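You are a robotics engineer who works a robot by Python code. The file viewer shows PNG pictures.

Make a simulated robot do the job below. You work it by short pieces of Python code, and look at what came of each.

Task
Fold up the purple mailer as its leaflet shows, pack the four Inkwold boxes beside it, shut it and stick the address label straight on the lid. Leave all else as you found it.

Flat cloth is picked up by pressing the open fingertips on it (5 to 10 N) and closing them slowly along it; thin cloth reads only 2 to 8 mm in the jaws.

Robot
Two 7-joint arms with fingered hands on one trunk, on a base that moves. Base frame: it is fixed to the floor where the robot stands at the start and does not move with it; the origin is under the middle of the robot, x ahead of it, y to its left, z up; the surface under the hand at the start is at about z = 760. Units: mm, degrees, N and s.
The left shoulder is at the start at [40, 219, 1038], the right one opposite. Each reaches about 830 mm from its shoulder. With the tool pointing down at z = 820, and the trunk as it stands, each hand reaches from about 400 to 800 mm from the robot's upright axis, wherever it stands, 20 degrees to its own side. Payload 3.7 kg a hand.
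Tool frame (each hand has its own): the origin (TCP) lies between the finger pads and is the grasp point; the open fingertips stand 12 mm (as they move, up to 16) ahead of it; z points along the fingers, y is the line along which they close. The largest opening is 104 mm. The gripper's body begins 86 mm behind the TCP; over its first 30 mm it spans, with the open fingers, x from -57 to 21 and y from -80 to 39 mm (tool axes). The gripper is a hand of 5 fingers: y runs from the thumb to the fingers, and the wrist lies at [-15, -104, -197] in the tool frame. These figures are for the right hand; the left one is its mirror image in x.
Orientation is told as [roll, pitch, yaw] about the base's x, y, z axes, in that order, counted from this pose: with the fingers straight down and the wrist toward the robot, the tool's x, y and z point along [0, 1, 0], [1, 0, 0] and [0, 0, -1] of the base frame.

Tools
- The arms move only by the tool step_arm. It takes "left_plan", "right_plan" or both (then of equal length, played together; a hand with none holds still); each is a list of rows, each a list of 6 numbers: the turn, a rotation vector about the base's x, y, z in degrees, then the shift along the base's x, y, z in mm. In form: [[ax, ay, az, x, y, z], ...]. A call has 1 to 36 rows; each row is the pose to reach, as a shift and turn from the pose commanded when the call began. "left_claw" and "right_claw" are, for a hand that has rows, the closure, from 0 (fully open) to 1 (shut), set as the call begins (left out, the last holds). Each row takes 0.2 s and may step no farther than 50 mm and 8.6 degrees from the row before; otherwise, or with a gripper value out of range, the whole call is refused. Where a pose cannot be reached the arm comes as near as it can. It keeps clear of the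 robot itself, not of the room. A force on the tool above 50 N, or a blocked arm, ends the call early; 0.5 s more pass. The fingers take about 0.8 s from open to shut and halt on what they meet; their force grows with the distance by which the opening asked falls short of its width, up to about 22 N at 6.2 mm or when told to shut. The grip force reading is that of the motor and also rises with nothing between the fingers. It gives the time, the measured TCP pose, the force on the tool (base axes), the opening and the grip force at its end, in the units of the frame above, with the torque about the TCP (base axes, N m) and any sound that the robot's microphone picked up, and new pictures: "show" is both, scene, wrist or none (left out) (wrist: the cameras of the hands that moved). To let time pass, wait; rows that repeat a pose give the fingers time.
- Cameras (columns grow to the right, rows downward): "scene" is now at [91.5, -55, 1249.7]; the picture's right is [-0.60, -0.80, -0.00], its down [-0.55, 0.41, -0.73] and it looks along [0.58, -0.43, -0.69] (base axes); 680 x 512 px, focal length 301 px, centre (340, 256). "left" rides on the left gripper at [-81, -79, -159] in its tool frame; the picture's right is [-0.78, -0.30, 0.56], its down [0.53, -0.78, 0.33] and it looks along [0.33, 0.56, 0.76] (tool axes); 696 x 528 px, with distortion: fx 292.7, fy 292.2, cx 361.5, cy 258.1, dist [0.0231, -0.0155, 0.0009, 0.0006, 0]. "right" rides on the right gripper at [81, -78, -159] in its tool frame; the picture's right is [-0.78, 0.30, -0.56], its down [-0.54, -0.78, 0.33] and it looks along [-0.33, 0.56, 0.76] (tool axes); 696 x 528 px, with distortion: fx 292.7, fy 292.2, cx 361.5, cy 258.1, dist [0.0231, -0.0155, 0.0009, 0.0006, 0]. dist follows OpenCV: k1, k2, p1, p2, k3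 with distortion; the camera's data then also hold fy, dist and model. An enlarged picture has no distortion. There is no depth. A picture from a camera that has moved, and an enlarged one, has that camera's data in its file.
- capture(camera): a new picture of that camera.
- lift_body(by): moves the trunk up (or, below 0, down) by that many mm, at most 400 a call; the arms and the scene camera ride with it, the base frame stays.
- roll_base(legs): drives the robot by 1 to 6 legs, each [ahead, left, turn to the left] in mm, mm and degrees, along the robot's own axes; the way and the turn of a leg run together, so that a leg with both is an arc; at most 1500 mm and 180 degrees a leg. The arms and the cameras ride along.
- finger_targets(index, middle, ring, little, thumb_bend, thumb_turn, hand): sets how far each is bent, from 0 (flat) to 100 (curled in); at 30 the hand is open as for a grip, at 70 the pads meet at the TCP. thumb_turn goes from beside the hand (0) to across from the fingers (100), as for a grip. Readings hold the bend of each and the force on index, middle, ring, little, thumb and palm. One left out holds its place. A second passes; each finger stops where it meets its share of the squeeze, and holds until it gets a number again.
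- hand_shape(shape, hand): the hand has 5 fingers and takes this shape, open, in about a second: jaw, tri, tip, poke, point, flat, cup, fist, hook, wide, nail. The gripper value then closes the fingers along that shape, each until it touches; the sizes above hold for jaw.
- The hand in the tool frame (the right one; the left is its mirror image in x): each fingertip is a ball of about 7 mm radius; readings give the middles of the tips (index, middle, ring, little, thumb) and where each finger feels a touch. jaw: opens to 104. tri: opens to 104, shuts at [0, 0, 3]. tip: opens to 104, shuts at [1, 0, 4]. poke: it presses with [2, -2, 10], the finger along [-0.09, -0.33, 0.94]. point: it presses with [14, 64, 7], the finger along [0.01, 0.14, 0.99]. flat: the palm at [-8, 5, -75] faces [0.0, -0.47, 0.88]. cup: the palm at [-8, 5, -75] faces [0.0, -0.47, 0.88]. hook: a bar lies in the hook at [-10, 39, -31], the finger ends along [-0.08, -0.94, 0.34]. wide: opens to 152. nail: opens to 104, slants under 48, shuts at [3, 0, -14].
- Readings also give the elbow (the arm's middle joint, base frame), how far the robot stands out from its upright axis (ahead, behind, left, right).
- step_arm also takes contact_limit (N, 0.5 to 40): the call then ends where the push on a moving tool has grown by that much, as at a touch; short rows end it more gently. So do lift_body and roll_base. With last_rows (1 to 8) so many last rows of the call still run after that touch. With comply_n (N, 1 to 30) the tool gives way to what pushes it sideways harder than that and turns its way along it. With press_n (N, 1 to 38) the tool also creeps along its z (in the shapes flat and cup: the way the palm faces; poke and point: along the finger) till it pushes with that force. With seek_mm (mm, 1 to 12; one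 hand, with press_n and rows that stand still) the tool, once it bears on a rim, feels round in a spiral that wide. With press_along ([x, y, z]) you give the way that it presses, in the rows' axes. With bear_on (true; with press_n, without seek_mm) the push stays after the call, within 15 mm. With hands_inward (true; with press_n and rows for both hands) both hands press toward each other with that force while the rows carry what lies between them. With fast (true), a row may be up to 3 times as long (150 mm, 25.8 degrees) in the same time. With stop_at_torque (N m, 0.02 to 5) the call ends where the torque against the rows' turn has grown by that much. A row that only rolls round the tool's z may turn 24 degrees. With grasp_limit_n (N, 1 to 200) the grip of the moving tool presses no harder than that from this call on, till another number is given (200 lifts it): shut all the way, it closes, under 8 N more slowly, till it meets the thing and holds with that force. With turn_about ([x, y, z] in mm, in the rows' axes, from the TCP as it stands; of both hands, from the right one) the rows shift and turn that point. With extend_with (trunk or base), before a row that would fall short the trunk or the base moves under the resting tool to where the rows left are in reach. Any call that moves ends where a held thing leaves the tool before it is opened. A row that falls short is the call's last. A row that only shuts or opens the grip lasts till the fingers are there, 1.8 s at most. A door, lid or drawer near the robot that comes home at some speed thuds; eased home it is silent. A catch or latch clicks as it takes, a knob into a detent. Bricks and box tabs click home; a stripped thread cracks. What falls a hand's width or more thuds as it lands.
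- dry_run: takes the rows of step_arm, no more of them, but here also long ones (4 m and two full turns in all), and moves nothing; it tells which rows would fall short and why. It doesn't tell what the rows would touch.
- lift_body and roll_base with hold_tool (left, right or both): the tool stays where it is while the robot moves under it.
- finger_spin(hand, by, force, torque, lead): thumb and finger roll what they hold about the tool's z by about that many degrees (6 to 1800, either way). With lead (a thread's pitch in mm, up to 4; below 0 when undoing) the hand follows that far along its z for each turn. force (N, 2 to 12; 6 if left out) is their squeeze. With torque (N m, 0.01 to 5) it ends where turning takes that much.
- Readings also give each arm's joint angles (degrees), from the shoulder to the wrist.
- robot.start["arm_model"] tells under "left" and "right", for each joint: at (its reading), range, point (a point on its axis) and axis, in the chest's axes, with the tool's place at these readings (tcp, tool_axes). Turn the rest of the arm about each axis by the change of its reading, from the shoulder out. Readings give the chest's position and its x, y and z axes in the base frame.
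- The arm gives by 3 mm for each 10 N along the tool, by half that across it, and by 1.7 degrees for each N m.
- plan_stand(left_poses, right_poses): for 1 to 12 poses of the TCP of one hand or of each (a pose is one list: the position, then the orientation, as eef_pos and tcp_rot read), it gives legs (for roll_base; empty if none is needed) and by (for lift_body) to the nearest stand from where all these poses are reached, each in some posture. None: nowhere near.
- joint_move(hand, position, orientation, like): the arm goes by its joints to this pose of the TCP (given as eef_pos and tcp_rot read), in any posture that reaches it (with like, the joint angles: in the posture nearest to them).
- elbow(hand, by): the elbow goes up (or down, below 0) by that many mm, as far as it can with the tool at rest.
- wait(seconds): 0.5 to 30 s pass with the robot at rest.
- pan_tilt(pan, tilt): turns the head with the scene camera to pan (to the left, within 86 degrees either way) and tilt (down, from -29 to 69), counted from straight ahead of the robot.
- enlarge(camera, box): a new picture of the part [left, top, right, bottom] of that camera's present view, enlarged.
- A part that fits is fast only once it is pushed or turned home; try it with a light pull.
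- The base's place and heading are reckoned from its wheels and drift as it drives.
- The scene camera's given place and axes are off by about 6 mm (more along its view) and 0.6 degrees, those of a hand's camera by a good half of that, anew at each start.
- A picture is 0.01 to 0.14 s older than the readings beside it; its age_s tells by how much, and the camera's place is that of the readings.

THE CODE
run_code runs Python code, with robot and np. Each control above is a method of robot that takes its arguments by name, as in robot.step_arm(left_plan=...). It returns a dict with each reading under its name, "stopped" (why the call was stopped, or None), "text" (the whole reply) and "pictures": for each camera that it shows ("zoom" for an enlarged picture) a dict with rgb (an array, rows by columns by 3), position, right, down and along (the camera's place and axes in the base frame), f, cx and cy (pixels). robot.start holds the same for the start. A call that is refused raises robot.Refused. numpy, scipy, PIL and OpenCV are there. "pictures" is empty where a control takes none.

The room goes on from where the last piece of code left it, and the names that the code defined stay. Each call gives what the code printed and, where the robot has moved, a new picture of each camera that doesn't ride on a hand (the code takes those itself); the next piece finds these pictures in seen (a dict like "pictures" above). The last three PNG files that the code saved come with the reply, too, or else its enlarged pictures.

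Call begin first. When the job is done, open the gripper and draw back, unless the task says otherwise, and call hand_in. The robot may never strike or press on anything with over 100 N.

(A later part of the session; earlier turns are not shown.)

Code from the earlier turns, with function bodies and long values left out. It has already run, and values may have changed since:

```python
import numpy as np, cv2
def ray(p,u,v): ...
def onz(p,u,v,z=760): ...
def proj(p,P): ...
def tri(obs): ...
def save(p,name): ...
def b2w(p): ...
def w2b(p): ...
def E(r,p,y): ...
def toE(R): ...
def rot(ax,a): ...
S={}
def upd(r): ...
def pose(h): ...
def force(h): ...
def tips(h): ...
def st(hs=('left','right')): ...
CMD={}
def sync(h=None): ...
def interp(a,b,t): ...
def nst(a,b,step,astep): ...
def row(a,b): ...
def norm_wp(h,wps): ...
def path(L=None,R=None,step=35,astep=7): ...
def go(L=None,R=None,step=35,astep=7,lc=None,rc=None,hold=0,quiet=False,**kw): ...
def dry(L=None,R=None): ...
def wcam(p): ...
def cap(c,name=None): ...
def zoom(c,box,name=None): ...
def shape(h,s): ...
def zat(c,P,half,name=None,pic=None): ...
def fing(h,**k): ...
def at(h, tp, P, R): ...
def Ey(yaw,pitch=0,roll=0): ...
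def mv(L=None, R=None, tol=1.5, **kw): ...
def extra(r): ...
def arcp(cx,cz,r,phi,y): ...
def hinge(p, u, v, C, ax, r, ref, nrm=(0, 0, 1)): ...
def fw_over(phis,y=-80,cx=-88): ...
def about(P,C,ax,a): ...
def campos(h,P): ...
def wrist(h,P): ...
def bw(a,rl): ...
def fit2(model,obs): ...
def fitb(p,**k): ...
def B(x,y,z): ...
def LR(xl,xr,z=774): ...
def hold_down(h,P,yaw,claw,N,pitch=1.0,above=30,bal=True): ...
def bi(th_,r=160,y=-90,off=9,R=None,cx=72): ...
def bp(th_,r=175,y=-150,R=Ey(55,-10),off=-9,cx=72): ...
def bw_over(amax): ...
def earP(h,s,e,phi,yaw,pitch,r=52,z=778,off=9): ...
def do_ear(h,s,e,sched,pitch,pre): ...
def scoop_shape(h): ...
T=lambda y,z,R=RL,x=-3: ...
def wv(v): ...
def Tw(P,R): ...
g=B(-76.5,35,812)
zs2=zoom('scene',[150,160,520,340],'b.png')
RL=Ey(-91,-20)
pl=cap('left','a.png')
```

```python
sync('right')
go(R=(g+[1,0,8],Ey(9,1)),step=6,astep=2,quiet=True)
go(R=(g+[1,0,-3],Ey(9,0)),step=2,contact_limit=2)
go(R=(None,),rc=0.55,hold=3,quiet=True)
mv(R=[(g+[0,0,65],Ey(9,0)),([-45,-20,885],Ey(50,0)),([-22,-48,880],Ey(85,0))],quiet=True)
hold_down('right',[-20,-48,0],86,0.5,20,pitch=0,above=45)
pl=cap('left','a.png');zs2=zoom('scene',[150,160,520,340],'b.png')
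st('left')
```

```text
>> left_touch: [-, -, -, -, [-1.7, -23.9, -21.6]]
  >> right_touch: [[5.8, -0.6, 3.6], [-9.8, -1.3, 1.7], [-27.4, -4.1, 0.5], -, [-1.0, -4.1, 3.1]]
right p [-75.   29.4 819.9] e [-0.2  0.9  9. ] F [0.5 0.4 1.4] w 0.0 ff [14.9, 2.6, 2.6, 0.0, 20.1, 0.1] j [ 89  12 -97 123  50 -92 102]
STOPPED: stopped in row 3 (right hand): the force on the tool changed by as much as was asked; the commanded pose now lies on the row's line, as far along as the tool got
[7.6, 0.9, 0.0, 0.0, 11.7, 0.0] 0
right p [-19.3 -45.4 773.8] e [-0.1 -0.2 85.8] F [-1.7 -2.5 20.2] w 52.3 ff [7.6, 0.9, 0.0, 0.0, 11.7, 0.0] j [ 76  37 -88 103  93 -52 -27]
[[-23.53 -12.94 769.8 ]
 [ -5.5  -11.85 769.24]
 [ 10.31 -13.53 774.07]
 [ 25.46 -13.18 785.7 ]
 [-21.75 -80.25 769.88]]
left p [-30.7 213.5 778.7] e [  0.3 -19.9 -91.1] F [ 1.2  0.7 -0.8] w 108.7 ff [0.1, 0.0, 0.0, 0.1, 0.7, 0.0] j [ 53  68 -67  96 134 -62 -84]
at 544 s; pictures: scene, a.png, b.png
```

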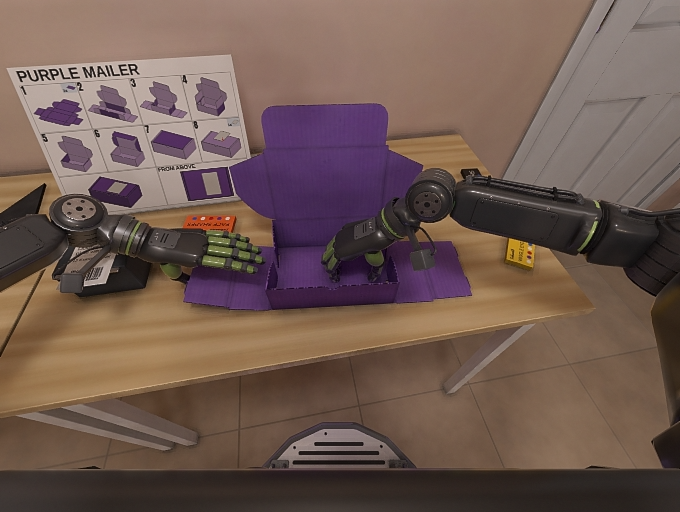

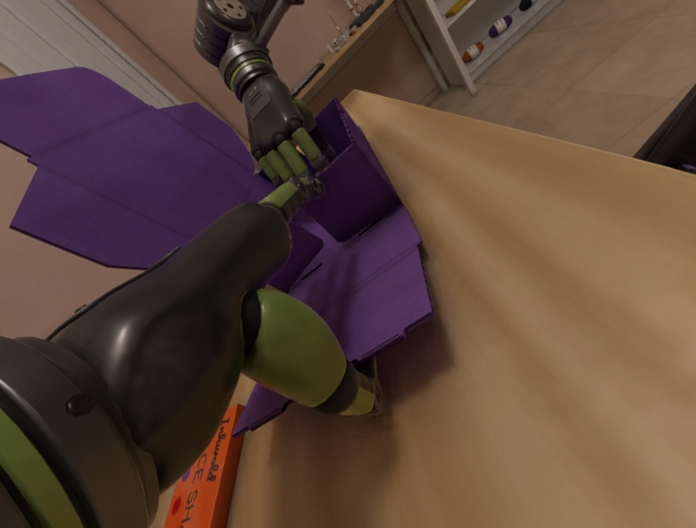

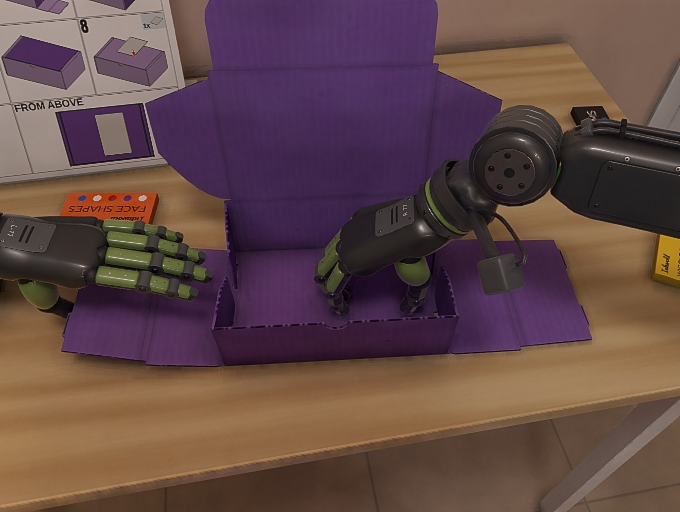

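```python
BC,BA,e=fit2([(-68,-266),(68,-266),(-77,113),(-77,-113)],[onz(zs2,591,340,762),onz(zs2,555,240,762),onz(zs2,221,365,762),onz(zs2,450,353,762)]);print(BC,BA,e)
sync('left')
RL=Ey(-89,-20)
ims=[]
for y,z in ((238,800),(226,818),(210,834),(192,848)):
    r=go(L=Tw([-22,y,z],RL),step=4,quiet=True)
    print(y,z,tips('left')[4],force('left'),S['left_finger forces'],r['stopped'])
    ims.append(zoom('scene',[160,190,320,320])['rgb'])
    if np.linalg.norm(force('left'))>8: break
def grid(ims,name,n=2):
    ims=list(ims)
    h=min(i.shape[0] for i in ims);w=min(i.shape[1] for i in ims);ims=[i[:h,:w] for i in ims]
    while len(ims)%n: ims.append(np.zeros_like(ims[0]))
    save(np.vstack([np.hstack(ims[i:i+n]) for i in range(0,len(ims),n)]),name)
grid(ims,'a.png');pl=cap('left','b.png')
```

```text
[ 5.04 -2.08] 1.6668875839362958 3.3715278348212934
238 800 [-22.69 237.23 800.23] [-1.01 -0.64  0.  ] [0.0, 0.0, 0.1, 0.0, 0.8, 0.1] None
226 818 [-21.01 226.63 818.52] [-0.63  1.37 -0.6 ] [0.0, 0.0, 0.0, 0.0, 1.1, 0.1] None
210 834 [-20.56 210.66 833.67] [-0.89  1.21  0.7 ] [0.0, 0.0, 0.1, 0.0, 1.3, 0.1] None
192 848 [-20.77 193.97 848.87] [-0.17  1.2   0.1 ] [0.0, 0.0, 0.0, 0.0, 1.3, 0.0] None
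at 552 s; pictures: scene, a.png, b.png
```

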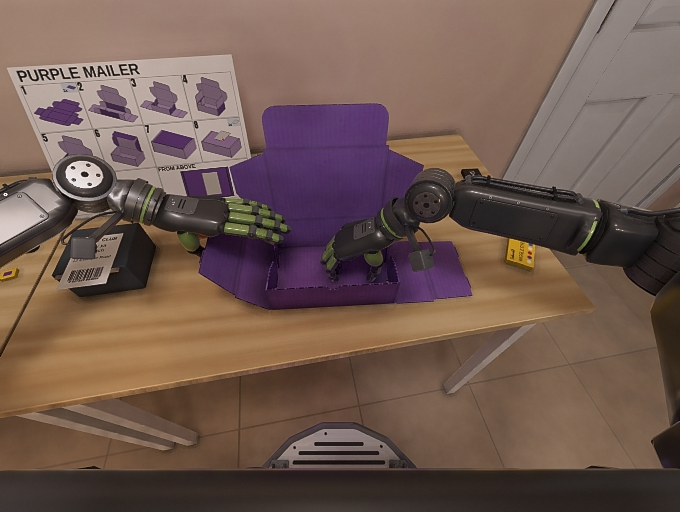

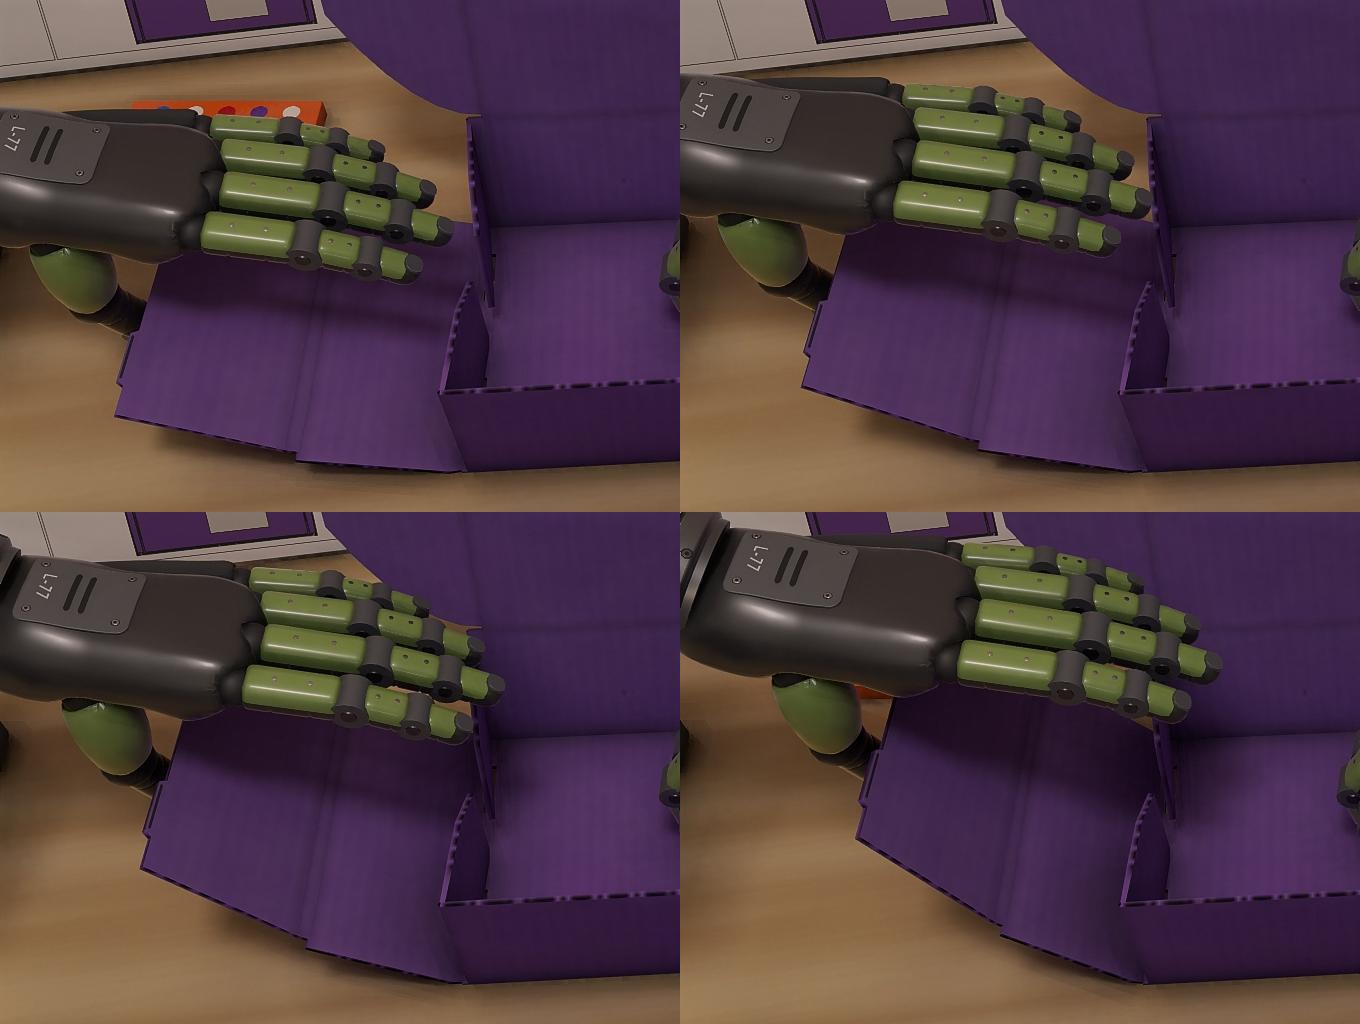

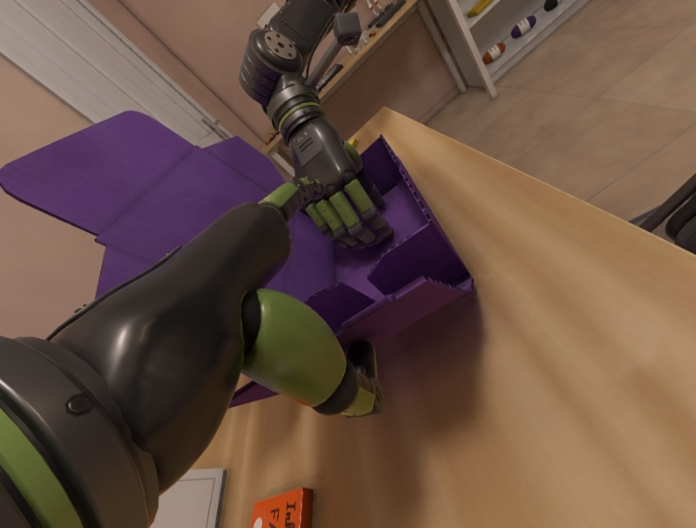

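```python
ims=[]
for y,z in ((172,865),(150,876),(128,882),(108,884)):
    r=go(L=Tw([-18,y,z],RL),step=4,quiet=True)
    print(y,z,tips('left')[4],force('left'),S['left_finger forces'],r['stopped'])
    ims.append(zoom('scene',[190,180,350,310])['rgb'])
    if np.linalg.norm(force('left'))>8: break
grid(ims,'a.png');pl=cap('left','b.png');pr=cap('right','c.png')
```

```text
172 865 [-16.86 174.77 864.02] [ 0.72  1.29 -0.6 ] [0.0, 0.0, 0.1, 0.0, 1.0, 0.0] None
150 876 [-16.54 151.07 875.22] [-0.37  0.59 -1.1 ] [0.0, 0.1, 0.0, 0.1, 1.1, 0.1] None
128 882 [-16.91 127.79 880.77] [-0.09  0.89 -0.3 ] [0.1, 0.0, 0.0, 0.1, 0.9, 0.0] None
108 884 [-16.63 108.67 883.27] [-0.6   0.57 -1.5 ] [0.0, 0.0, 0.1, 0.1, 1.4, 0.1] None
at 559 s; pictures: scene, a.png, b.png, c.png
```

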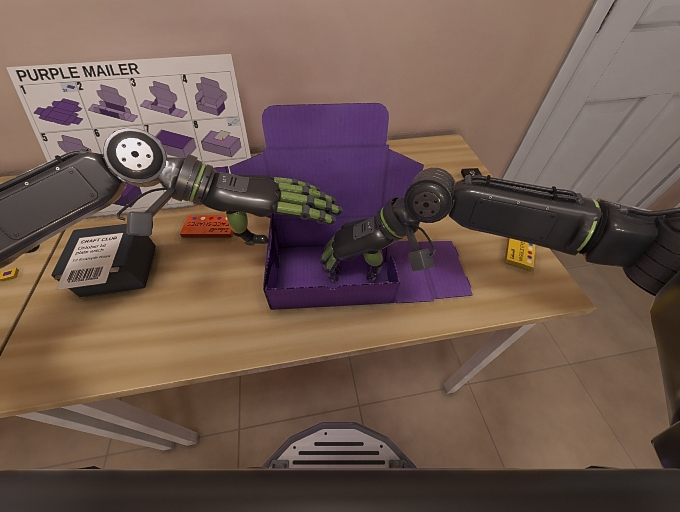

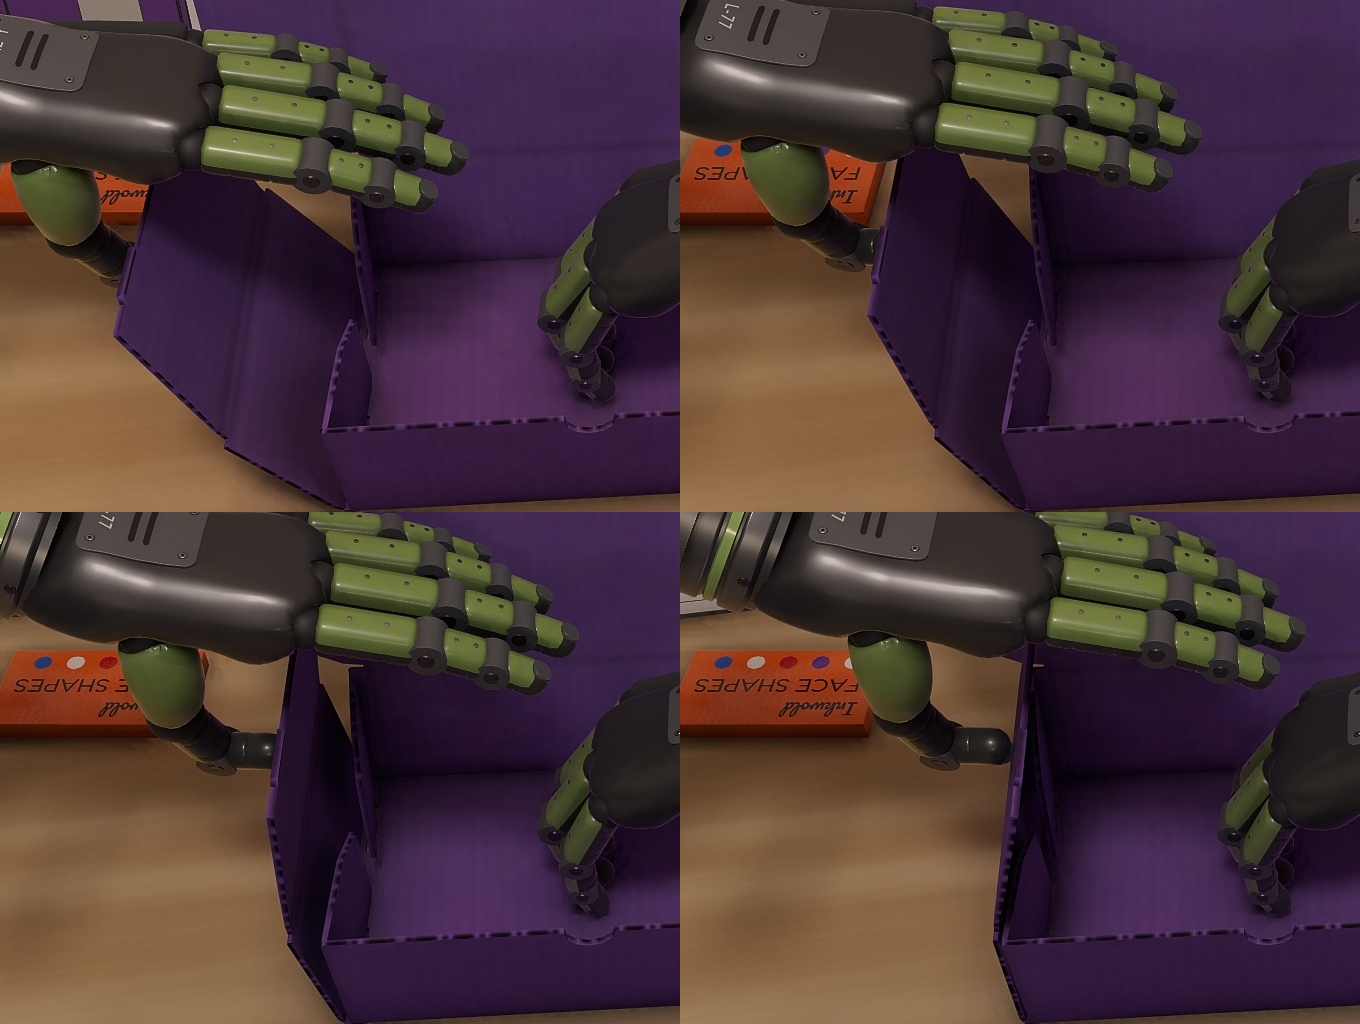

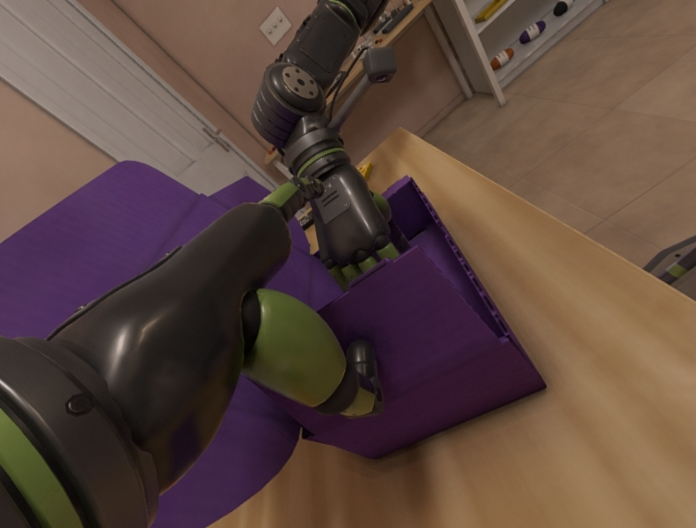

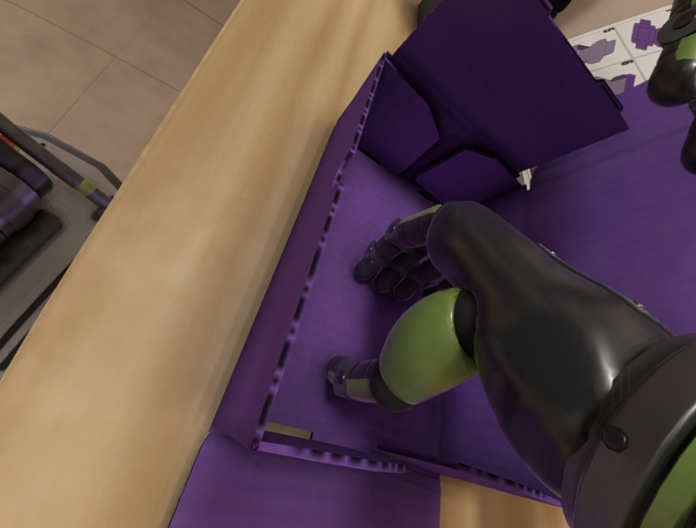

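```python
go(L=[Tw([-18,150,880],RL),Tw([-18,215,865],RL),Tw([-18,250,890],RL)],step=12,quiet=True)
mv(L=([-10,330,930],Ey(-80,-15)),quiet=True)
zs2=zoom('scene',[170,70,520,360],'a.png');pl=cap('left','b.png')
```

```text
at 565 s; pictures: scene, a.png, b.png
```

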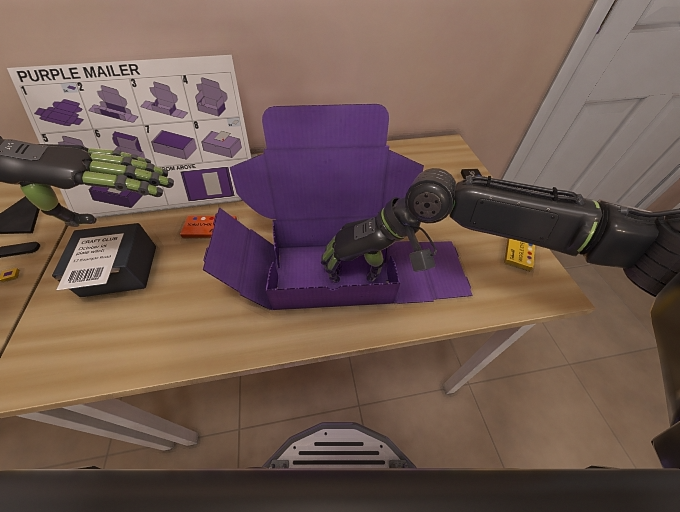

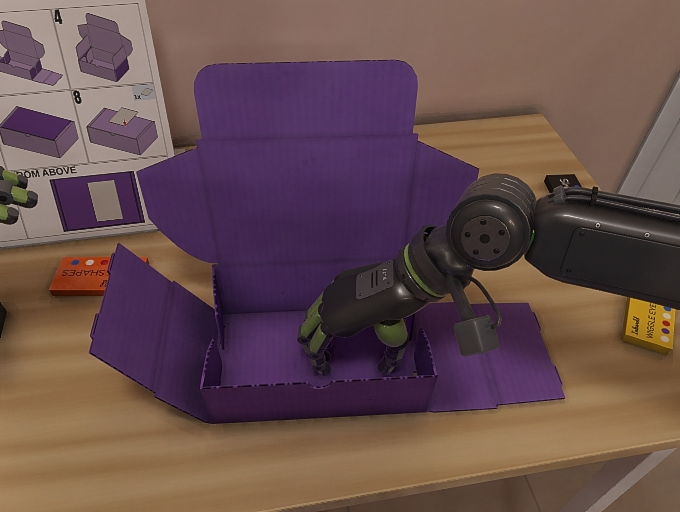

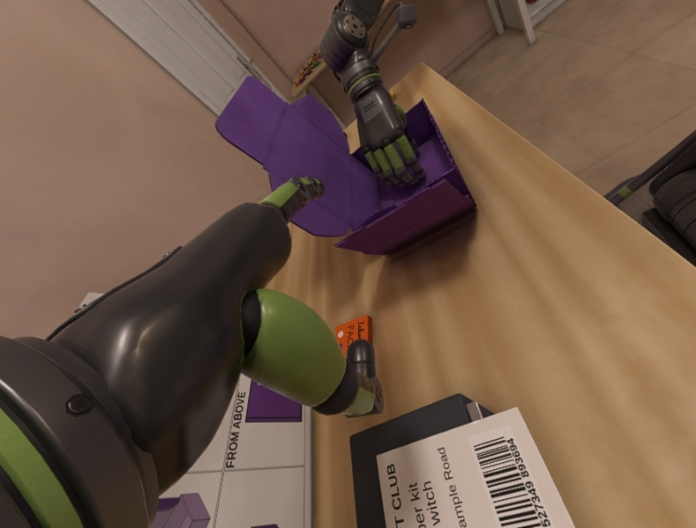

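```python
bx=B(75,0,761)
print(tri([(pl,265,166),(zs2,196,137)]),hinge(zs2,196,137,bx,[-0.03,1,0],216,[1,0,0]))
ixL=np.array(S['left_fingertips'][0])
def lidpush(h,th_,r,y,R,tp,off=9):
    t=np.radians(th_)
    return at(h,tp,B(75+r*np.cos(t)+off*np.sin(t),y,761+r*np.sin(t)-off*np.cos(t)),R)
RL=Ey(-82,-15)
P=lidpush('left',66,185,112,RL,ixL)
print(np.array(S['left_fingertips'])@P[1].T+P[0])
dry(L=[(P[0]+[-15,90,0],RL),P,lidpush('left',90,185,108,Ey(-90,-15),ixL)])
```

```text
(array([102.43, 104.34, 982.29]), [0.10201262423243387, 0.10201262423260918]) [(79.4, array([116.6, 108. , 973.3])), (36.8, array([248.9, 141.8, 890.3]))]
[[160.18 114.48 926.35]
 [183.61 106.55 924.66]
 [203.01 118.7  926.62]
 [220.49 145.95 934.43]
 [153.7  231.02 886.69]]
every row is in reach
left fingertips at the last pose, as now bent (base frame): [[550.0, -475.0, 948.0], [562.0, -496.0, 946.0], [585.0, -499.0, 949.0], [616.0, -490.0, 956.0], [620.0, -382.0, 909.0]]
at 565 s; pictures: scene
```

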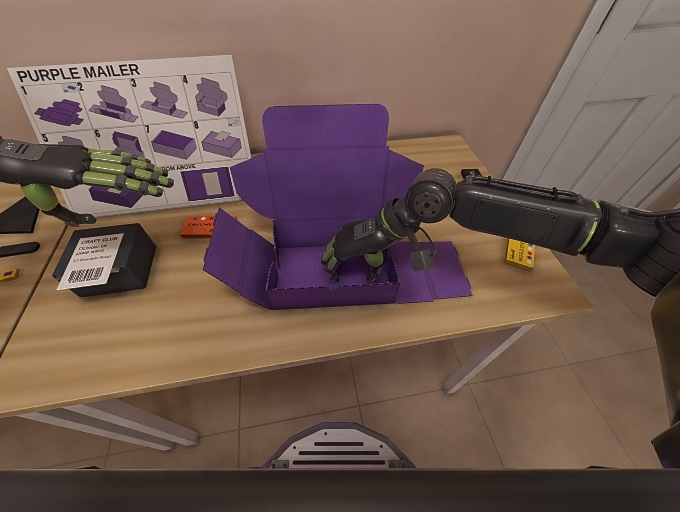

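```python
P=lidpush('left',73,185,112,RL,ixL)
mv(L=[(P[0]+[-15,95,15],RL),(P[0]+[-12,85,0],RL)],quiet=True)
go(L=P,step=8,contact_limit=3,quiet=True);sync('left')
go(L=[lidpush('left',82,185,110,Ey(-88,-15),ixL),lidpush('left',90,185,108,Ey(-90,-15),ixL)],step=4,hold=2)
P=lidpush('left',80,185,112,Ey(-88,-15),ixL)
go(L=[P,(P[0]+[0,100,20],None)],step=12,quiet=True)
mv(L=([-10,330,930],Ey(-88,-15)),quiet=True)
shape('left','jaw'); go(L=(None,),lc=0.3,hold=4,quiet=True)
print(S['left_fingertips'])
zs2=zoom('scene',[170,70,520,360],'a.png');pl=cap('left','b.png')
```

```text
>> right_touch: [[9.2, 35.0, 12.2], [-8.3, 33.0, 11.8], -, -, [4.1, -37.7, 12.2]]
left p [ 96.6 194.2 898. ] e [  0.3 -14.9 -90. ] F [-0.5  0.2  0.5] w 108.5 ff [0.1, 0.0, 0.0, 0.1, 0.0, 0.0] j [ 76  48 -63  70 123 -82 -68]
[[-5.9, 43.2, 4.1], [11.2, 43.0, 3.9], [27.2, 43.4, -0.6], [42.2, 42.2, -11.9], [0.0, -43.6, 2.7]]
at 582 s; pictures: scene, a.png, b.png
```

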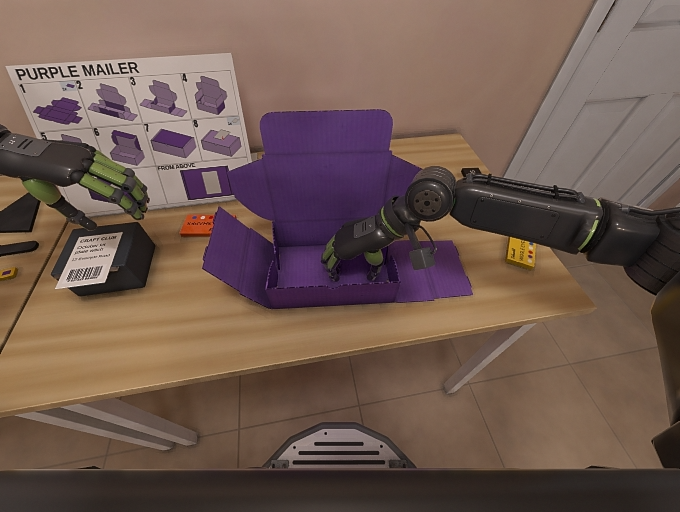

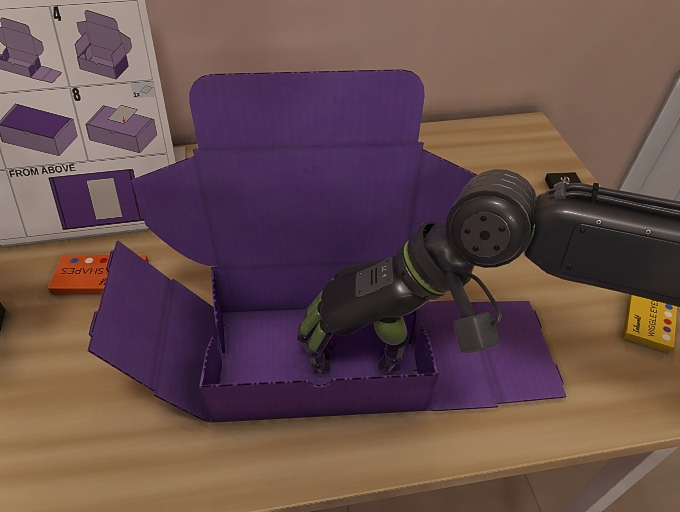

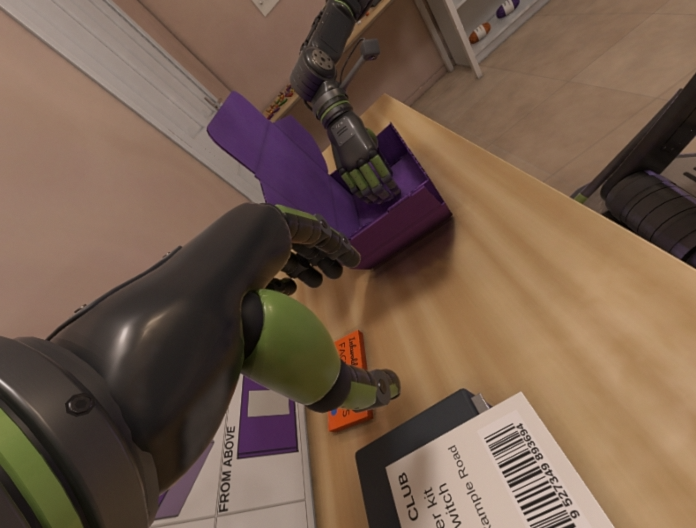

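```python
def jawP(h,s,u,z,pitch,claw,x=-15):
    # put the finger pads' middle (between index and middle) at box coords (x, s*u, z)
    yy=7.5+52*(1-claw)
    return at(h,[0,yy,4],B(x,s*u,z),Ey(-s*90+BA,pitch))
mv(L=[jawP('left',1,250,900,-22,0.3),jawP('left',1,240,853,-22,0.3)],quiet=True)
ims=[]
for seg in ([(215,853),(195,868),(168,882)],[(140,889),(118,888)],[(102,887),(88,882)],[(76,875),(66,866)]):
    r=go(L=[jawP('left',1,u,z,-22,0.3) for u,z in seg],step=5,quiet=True)
    print(seg[-1],tips('left')[1],force('left'),S['left_finger forces'],r['stopped'])
    ims.append(zoom('scene',[200,190,360,320])['rgb'])
    if np.linalg.norm(force('left'))>8: break
grid(ims,'a.png');pl=cap('left','b.png');pr=cap('right','c.png')
```

```text
(168, 882) [ -6.04 166.82 883.05] [ 0.13 -0.39  0.8 ] [0.0, 0.4, 0.1, 0.0, 0.0, 0.0] None
(118, 888) [ -3.42 116.7  890.12] [-1.08  0.03  0.6 ] [0.0, 0.5, 0.1, 0.0, 0.1, 0.0] None
(88, 882) [ -0.88  86.41 885.72] [-0.18  2.72  0.1 ] [2.2, 0.2, 0.1, 0.0, 0.0, 0.1] None
(66, 866) [ -2.53  66.65 870.32] [0.92 1.53 1.2 ] [0.0, 2.3, 0.0, 0.0, 0.0, 0.0] None
at 596 s; pictures: scene, a.png, b.png, c.png
```

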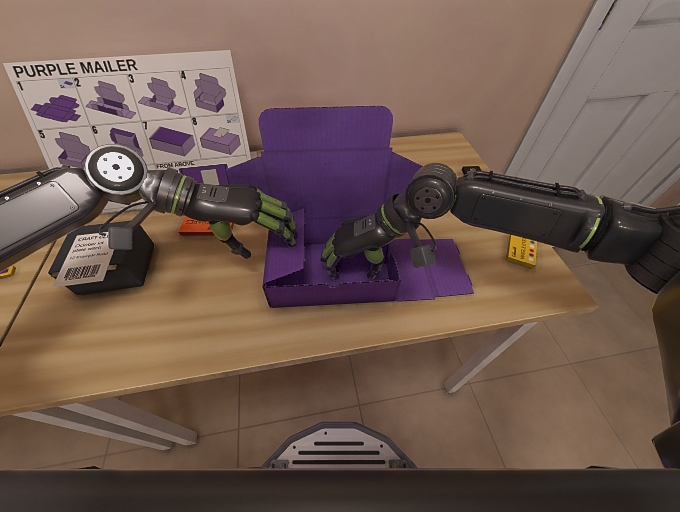

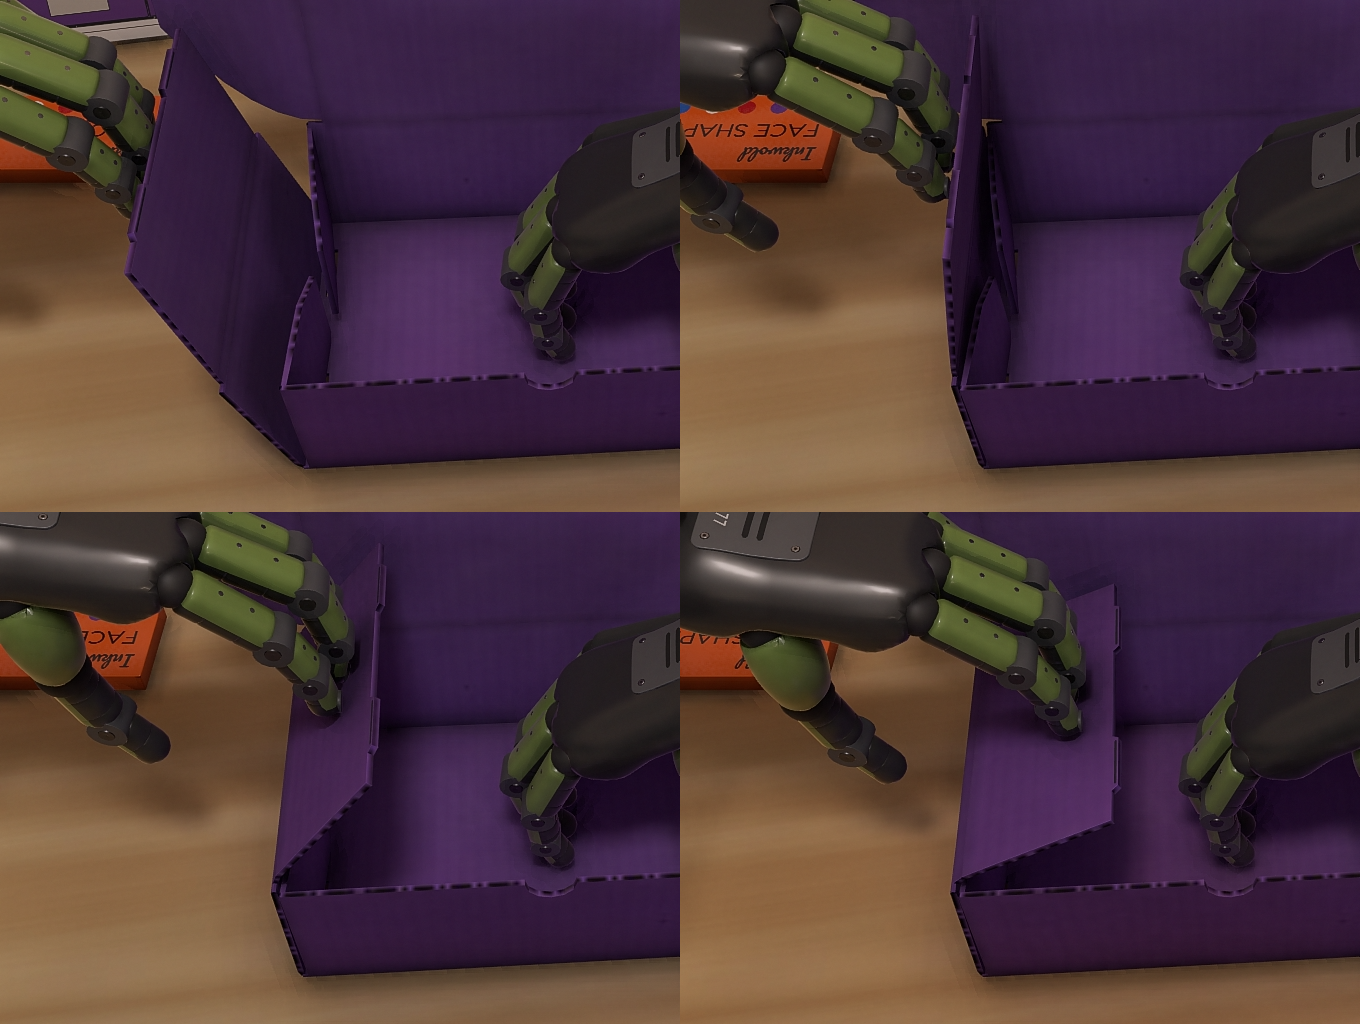

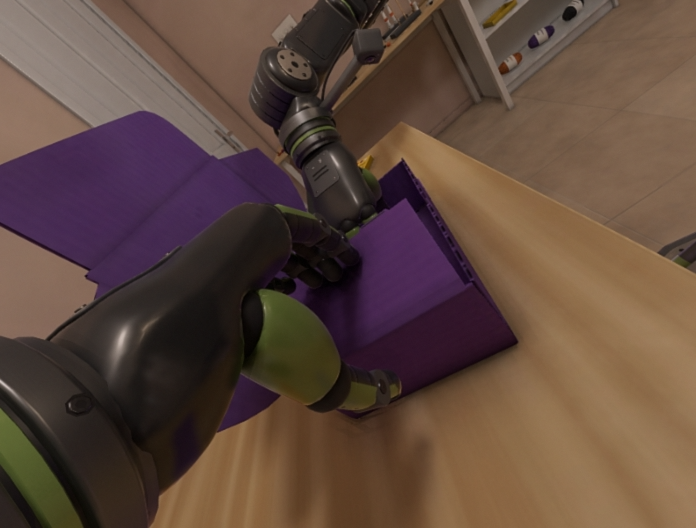

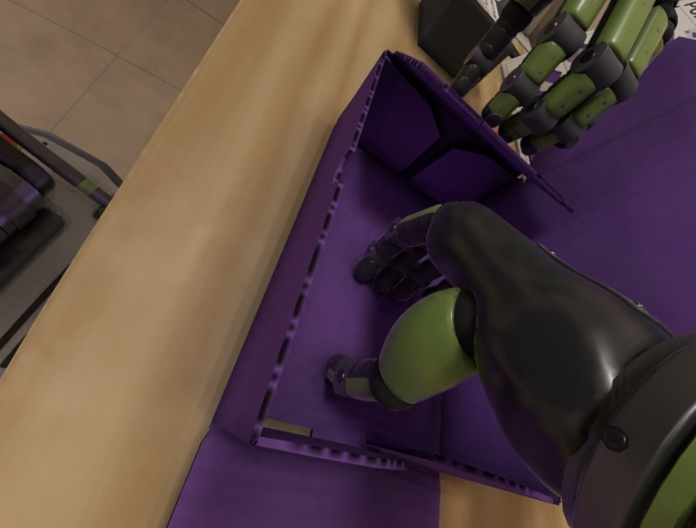

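```python
ims=[]
for u,z,p,c in ((55,845,-20,0.42),(58.5,817,-10,0.52),(70,798,-3,0.63)):
    r=go(L=jawP('left',1,u,z,p,c),lc=c,step=4,astep=2,quiet=True)
    print((u,z),tips('left')[[1,4]].ravel(),force('left'),S['left_finger forces'],r['stopped']);extra(r)
    ims.append(zoom('scene',[200,190,360,320])['rgb'])
    if np.linalg.norm(force('left'))>12: break
grid(ims,'a.png');pl=cap('left','b.png');pr=cap('right','c.png')
```

```text
(55, 845) [ -2.47  53.23 847.64 -15.42 123.81 821.96] [-0.52  1.57  1.5 ] [0.0, 1.7, 0.1, 0.0, 0.0, 0.0] None
  >> left_touch: [-, [9.7, 37.0, 12.1], -, -, -]
  >> right_touch: [-, [-7.8, 32.4, 12.1], -, -, [4.2, -37.4, 12.9]]
(58.5, 817) [ -1.18  56.1  820.64 -14.54 118.38 811.37] [-1.28  2.03  4.  ] [1.1, 1.3, 0.1, 0.0, 1.9, 0.0] None
  >> left_touch: [[-6.1, 26.0, 9.8], [9.4, 29.7, 12.3], -, -, [0.9, -26.1, 4.0]]
  >> right_touch: [[9.4, 36.1, 12.5], [-8.0, 33.4, 12.2], -, -, [4.1, -37.7, 10.9]]
(70, 798) [ -2.33  70.99 803.39 -15.96 118.98 801.45] [0.27 2.19 3.7 ] [2.9, 0.1, 0.1, 0.0, 6.0, 0.0] None
  >> left_touch: [[-5.6, 19.0, 6.8], -, -, -, [-1.1, -17.7, 2.9]]
  >> right_touch: [[10.1, 34.2, 12.2], [-8.1, 31.1, 11.5], -, -, [4.2, -38.0, 11.0]]
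at 600 s; pictures: scene, a.png, b.png, c.png
```

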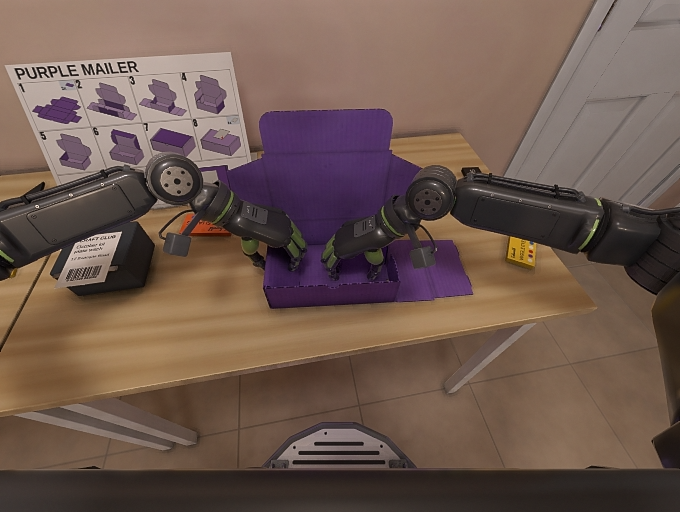

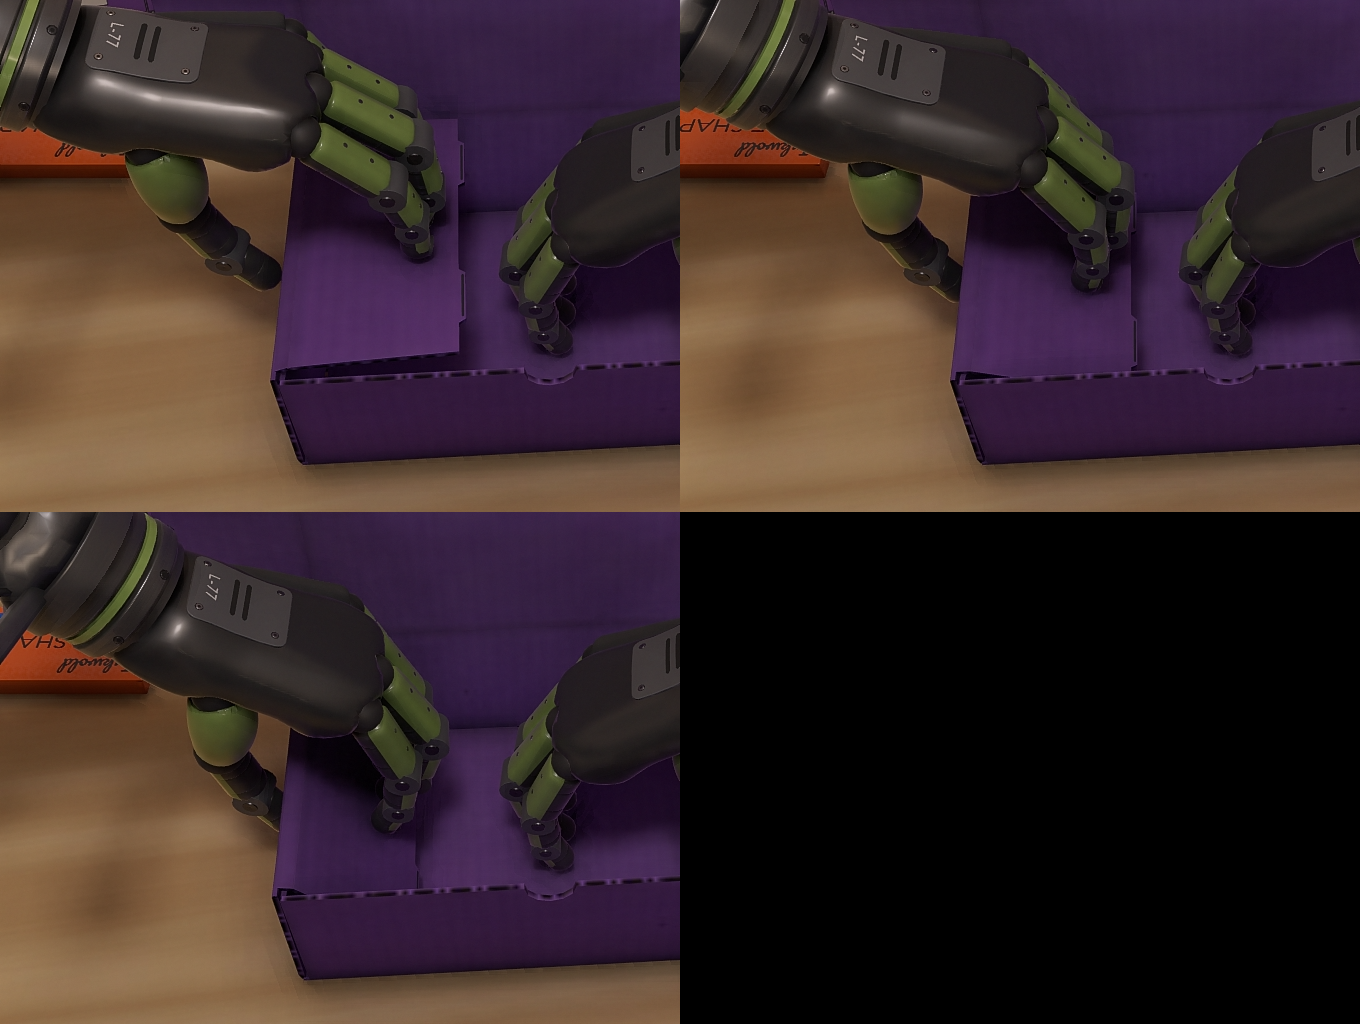

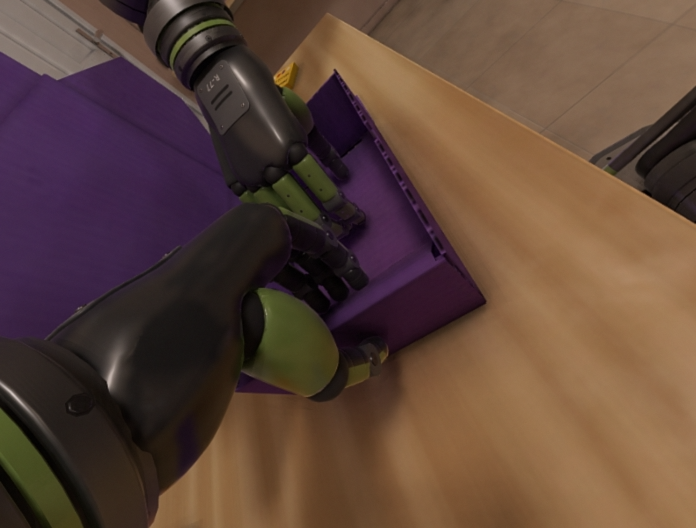

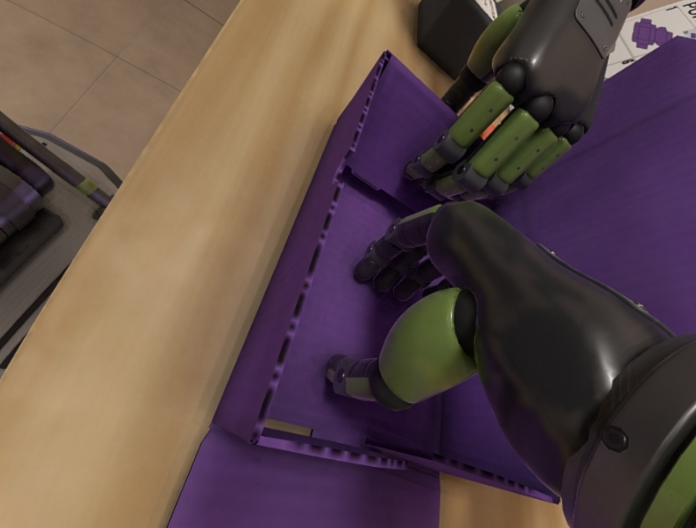

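```python
ims=[]
for u,z,p,c in ((79,791,-1,0.72),(89,787,0,0.82),(98,785,0,0.91),(103,785,0,1.0)):
    r=go(L=jawP('left',1,u,z,p,c),lc=c,step=3,astep=2,hold=1,quiet=True)
    print((u,z),tips('left')[[1,4]].ravel(),force('left'),S['left_gripper_width'],S['left_finger forces'],r['stopped']);extra(r)
    ims.append(zoom('right',[300,30,580,240])['rgb'])
    if np.linalg.norm(force('left'))>20: break
grid(ims,'a.png');pl=cap('left','b.png')
```

```text
(79, 791) [ -2.69  79.69 796.69 -15.74 118.22 796.73] [-0.33  2.39  4.1 ] 29.0 [1.8, 0.0, 0.1, 0.0, 4.5, 0.1] None
  >> left_touch: [[-4.9, 13.1, 5.4], -, -, -, [-1.0, -13.8, 1.4]]
  >> right_touch: [[10.0, 35.3, 11.5], [-8.3, 32.5, 12.1], -, -, [4.3, -38.3, 11.2]]
(89, 787) [ -3.19  85.76 792.65 -15.34 118.15 792.77] [-0.83  0.19  4.4 ] 22.9 [10.3, 3.4, 1.2, 0.1, 15.5, 0.1] None
  >> left_touch: [[-5.5, 12.8, 5.0], [10.9, 12.7, 3.4], [27.3, 12.3, 0.3], -, [-0.3, -10.4, 2.1]]
  >> right_touch: [[9.9, 35.1, 11.9], [-7.8, 32.8, 12.5], -, -, [3.9, -37.6, 11.4]]
(98, 785) [ -2.25  85.77 791.82 -15.13 118.76 793.16] [ 0.39 -6.61  7.3 ] 20.5 [15.6, 6.3, 1.7, 0.0, 17.0, 0.0] None
  >> left_touch: [[-7.3, 13.5, 4.2], [10.7, 13.5, 5.5], [27.2, 12.5, 1.1], -, [-0.2, -10.4, 1.9]]
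  >> right_touch: [-, [-8.5, 31.7, 13.1], -, -, [3.9, -37.4, 12.1]]
(103, 785) [ -2.3   85.86 791.82 -15.18 118.84 793.16] [ 1.16 -6.13  7.6 ] 20.5 [15.6, 6.2, 1.9, 0.0, 16.9, 0.1] None
  >> left_touch: [[-6.7, 13.0, 4.9], [11.6, 13.1, 4.5], [27.7, 11.4, 1.0], -, [-0.4, -9.8, 2.5]]
  >> right_touch: [[10.2, 33.7, 12.6], [-8.2, 31.9, 11.7], -, -, [4.2, -37.3, 12.3]]
at 605 s; pictures: scene, a.png, b.png
```

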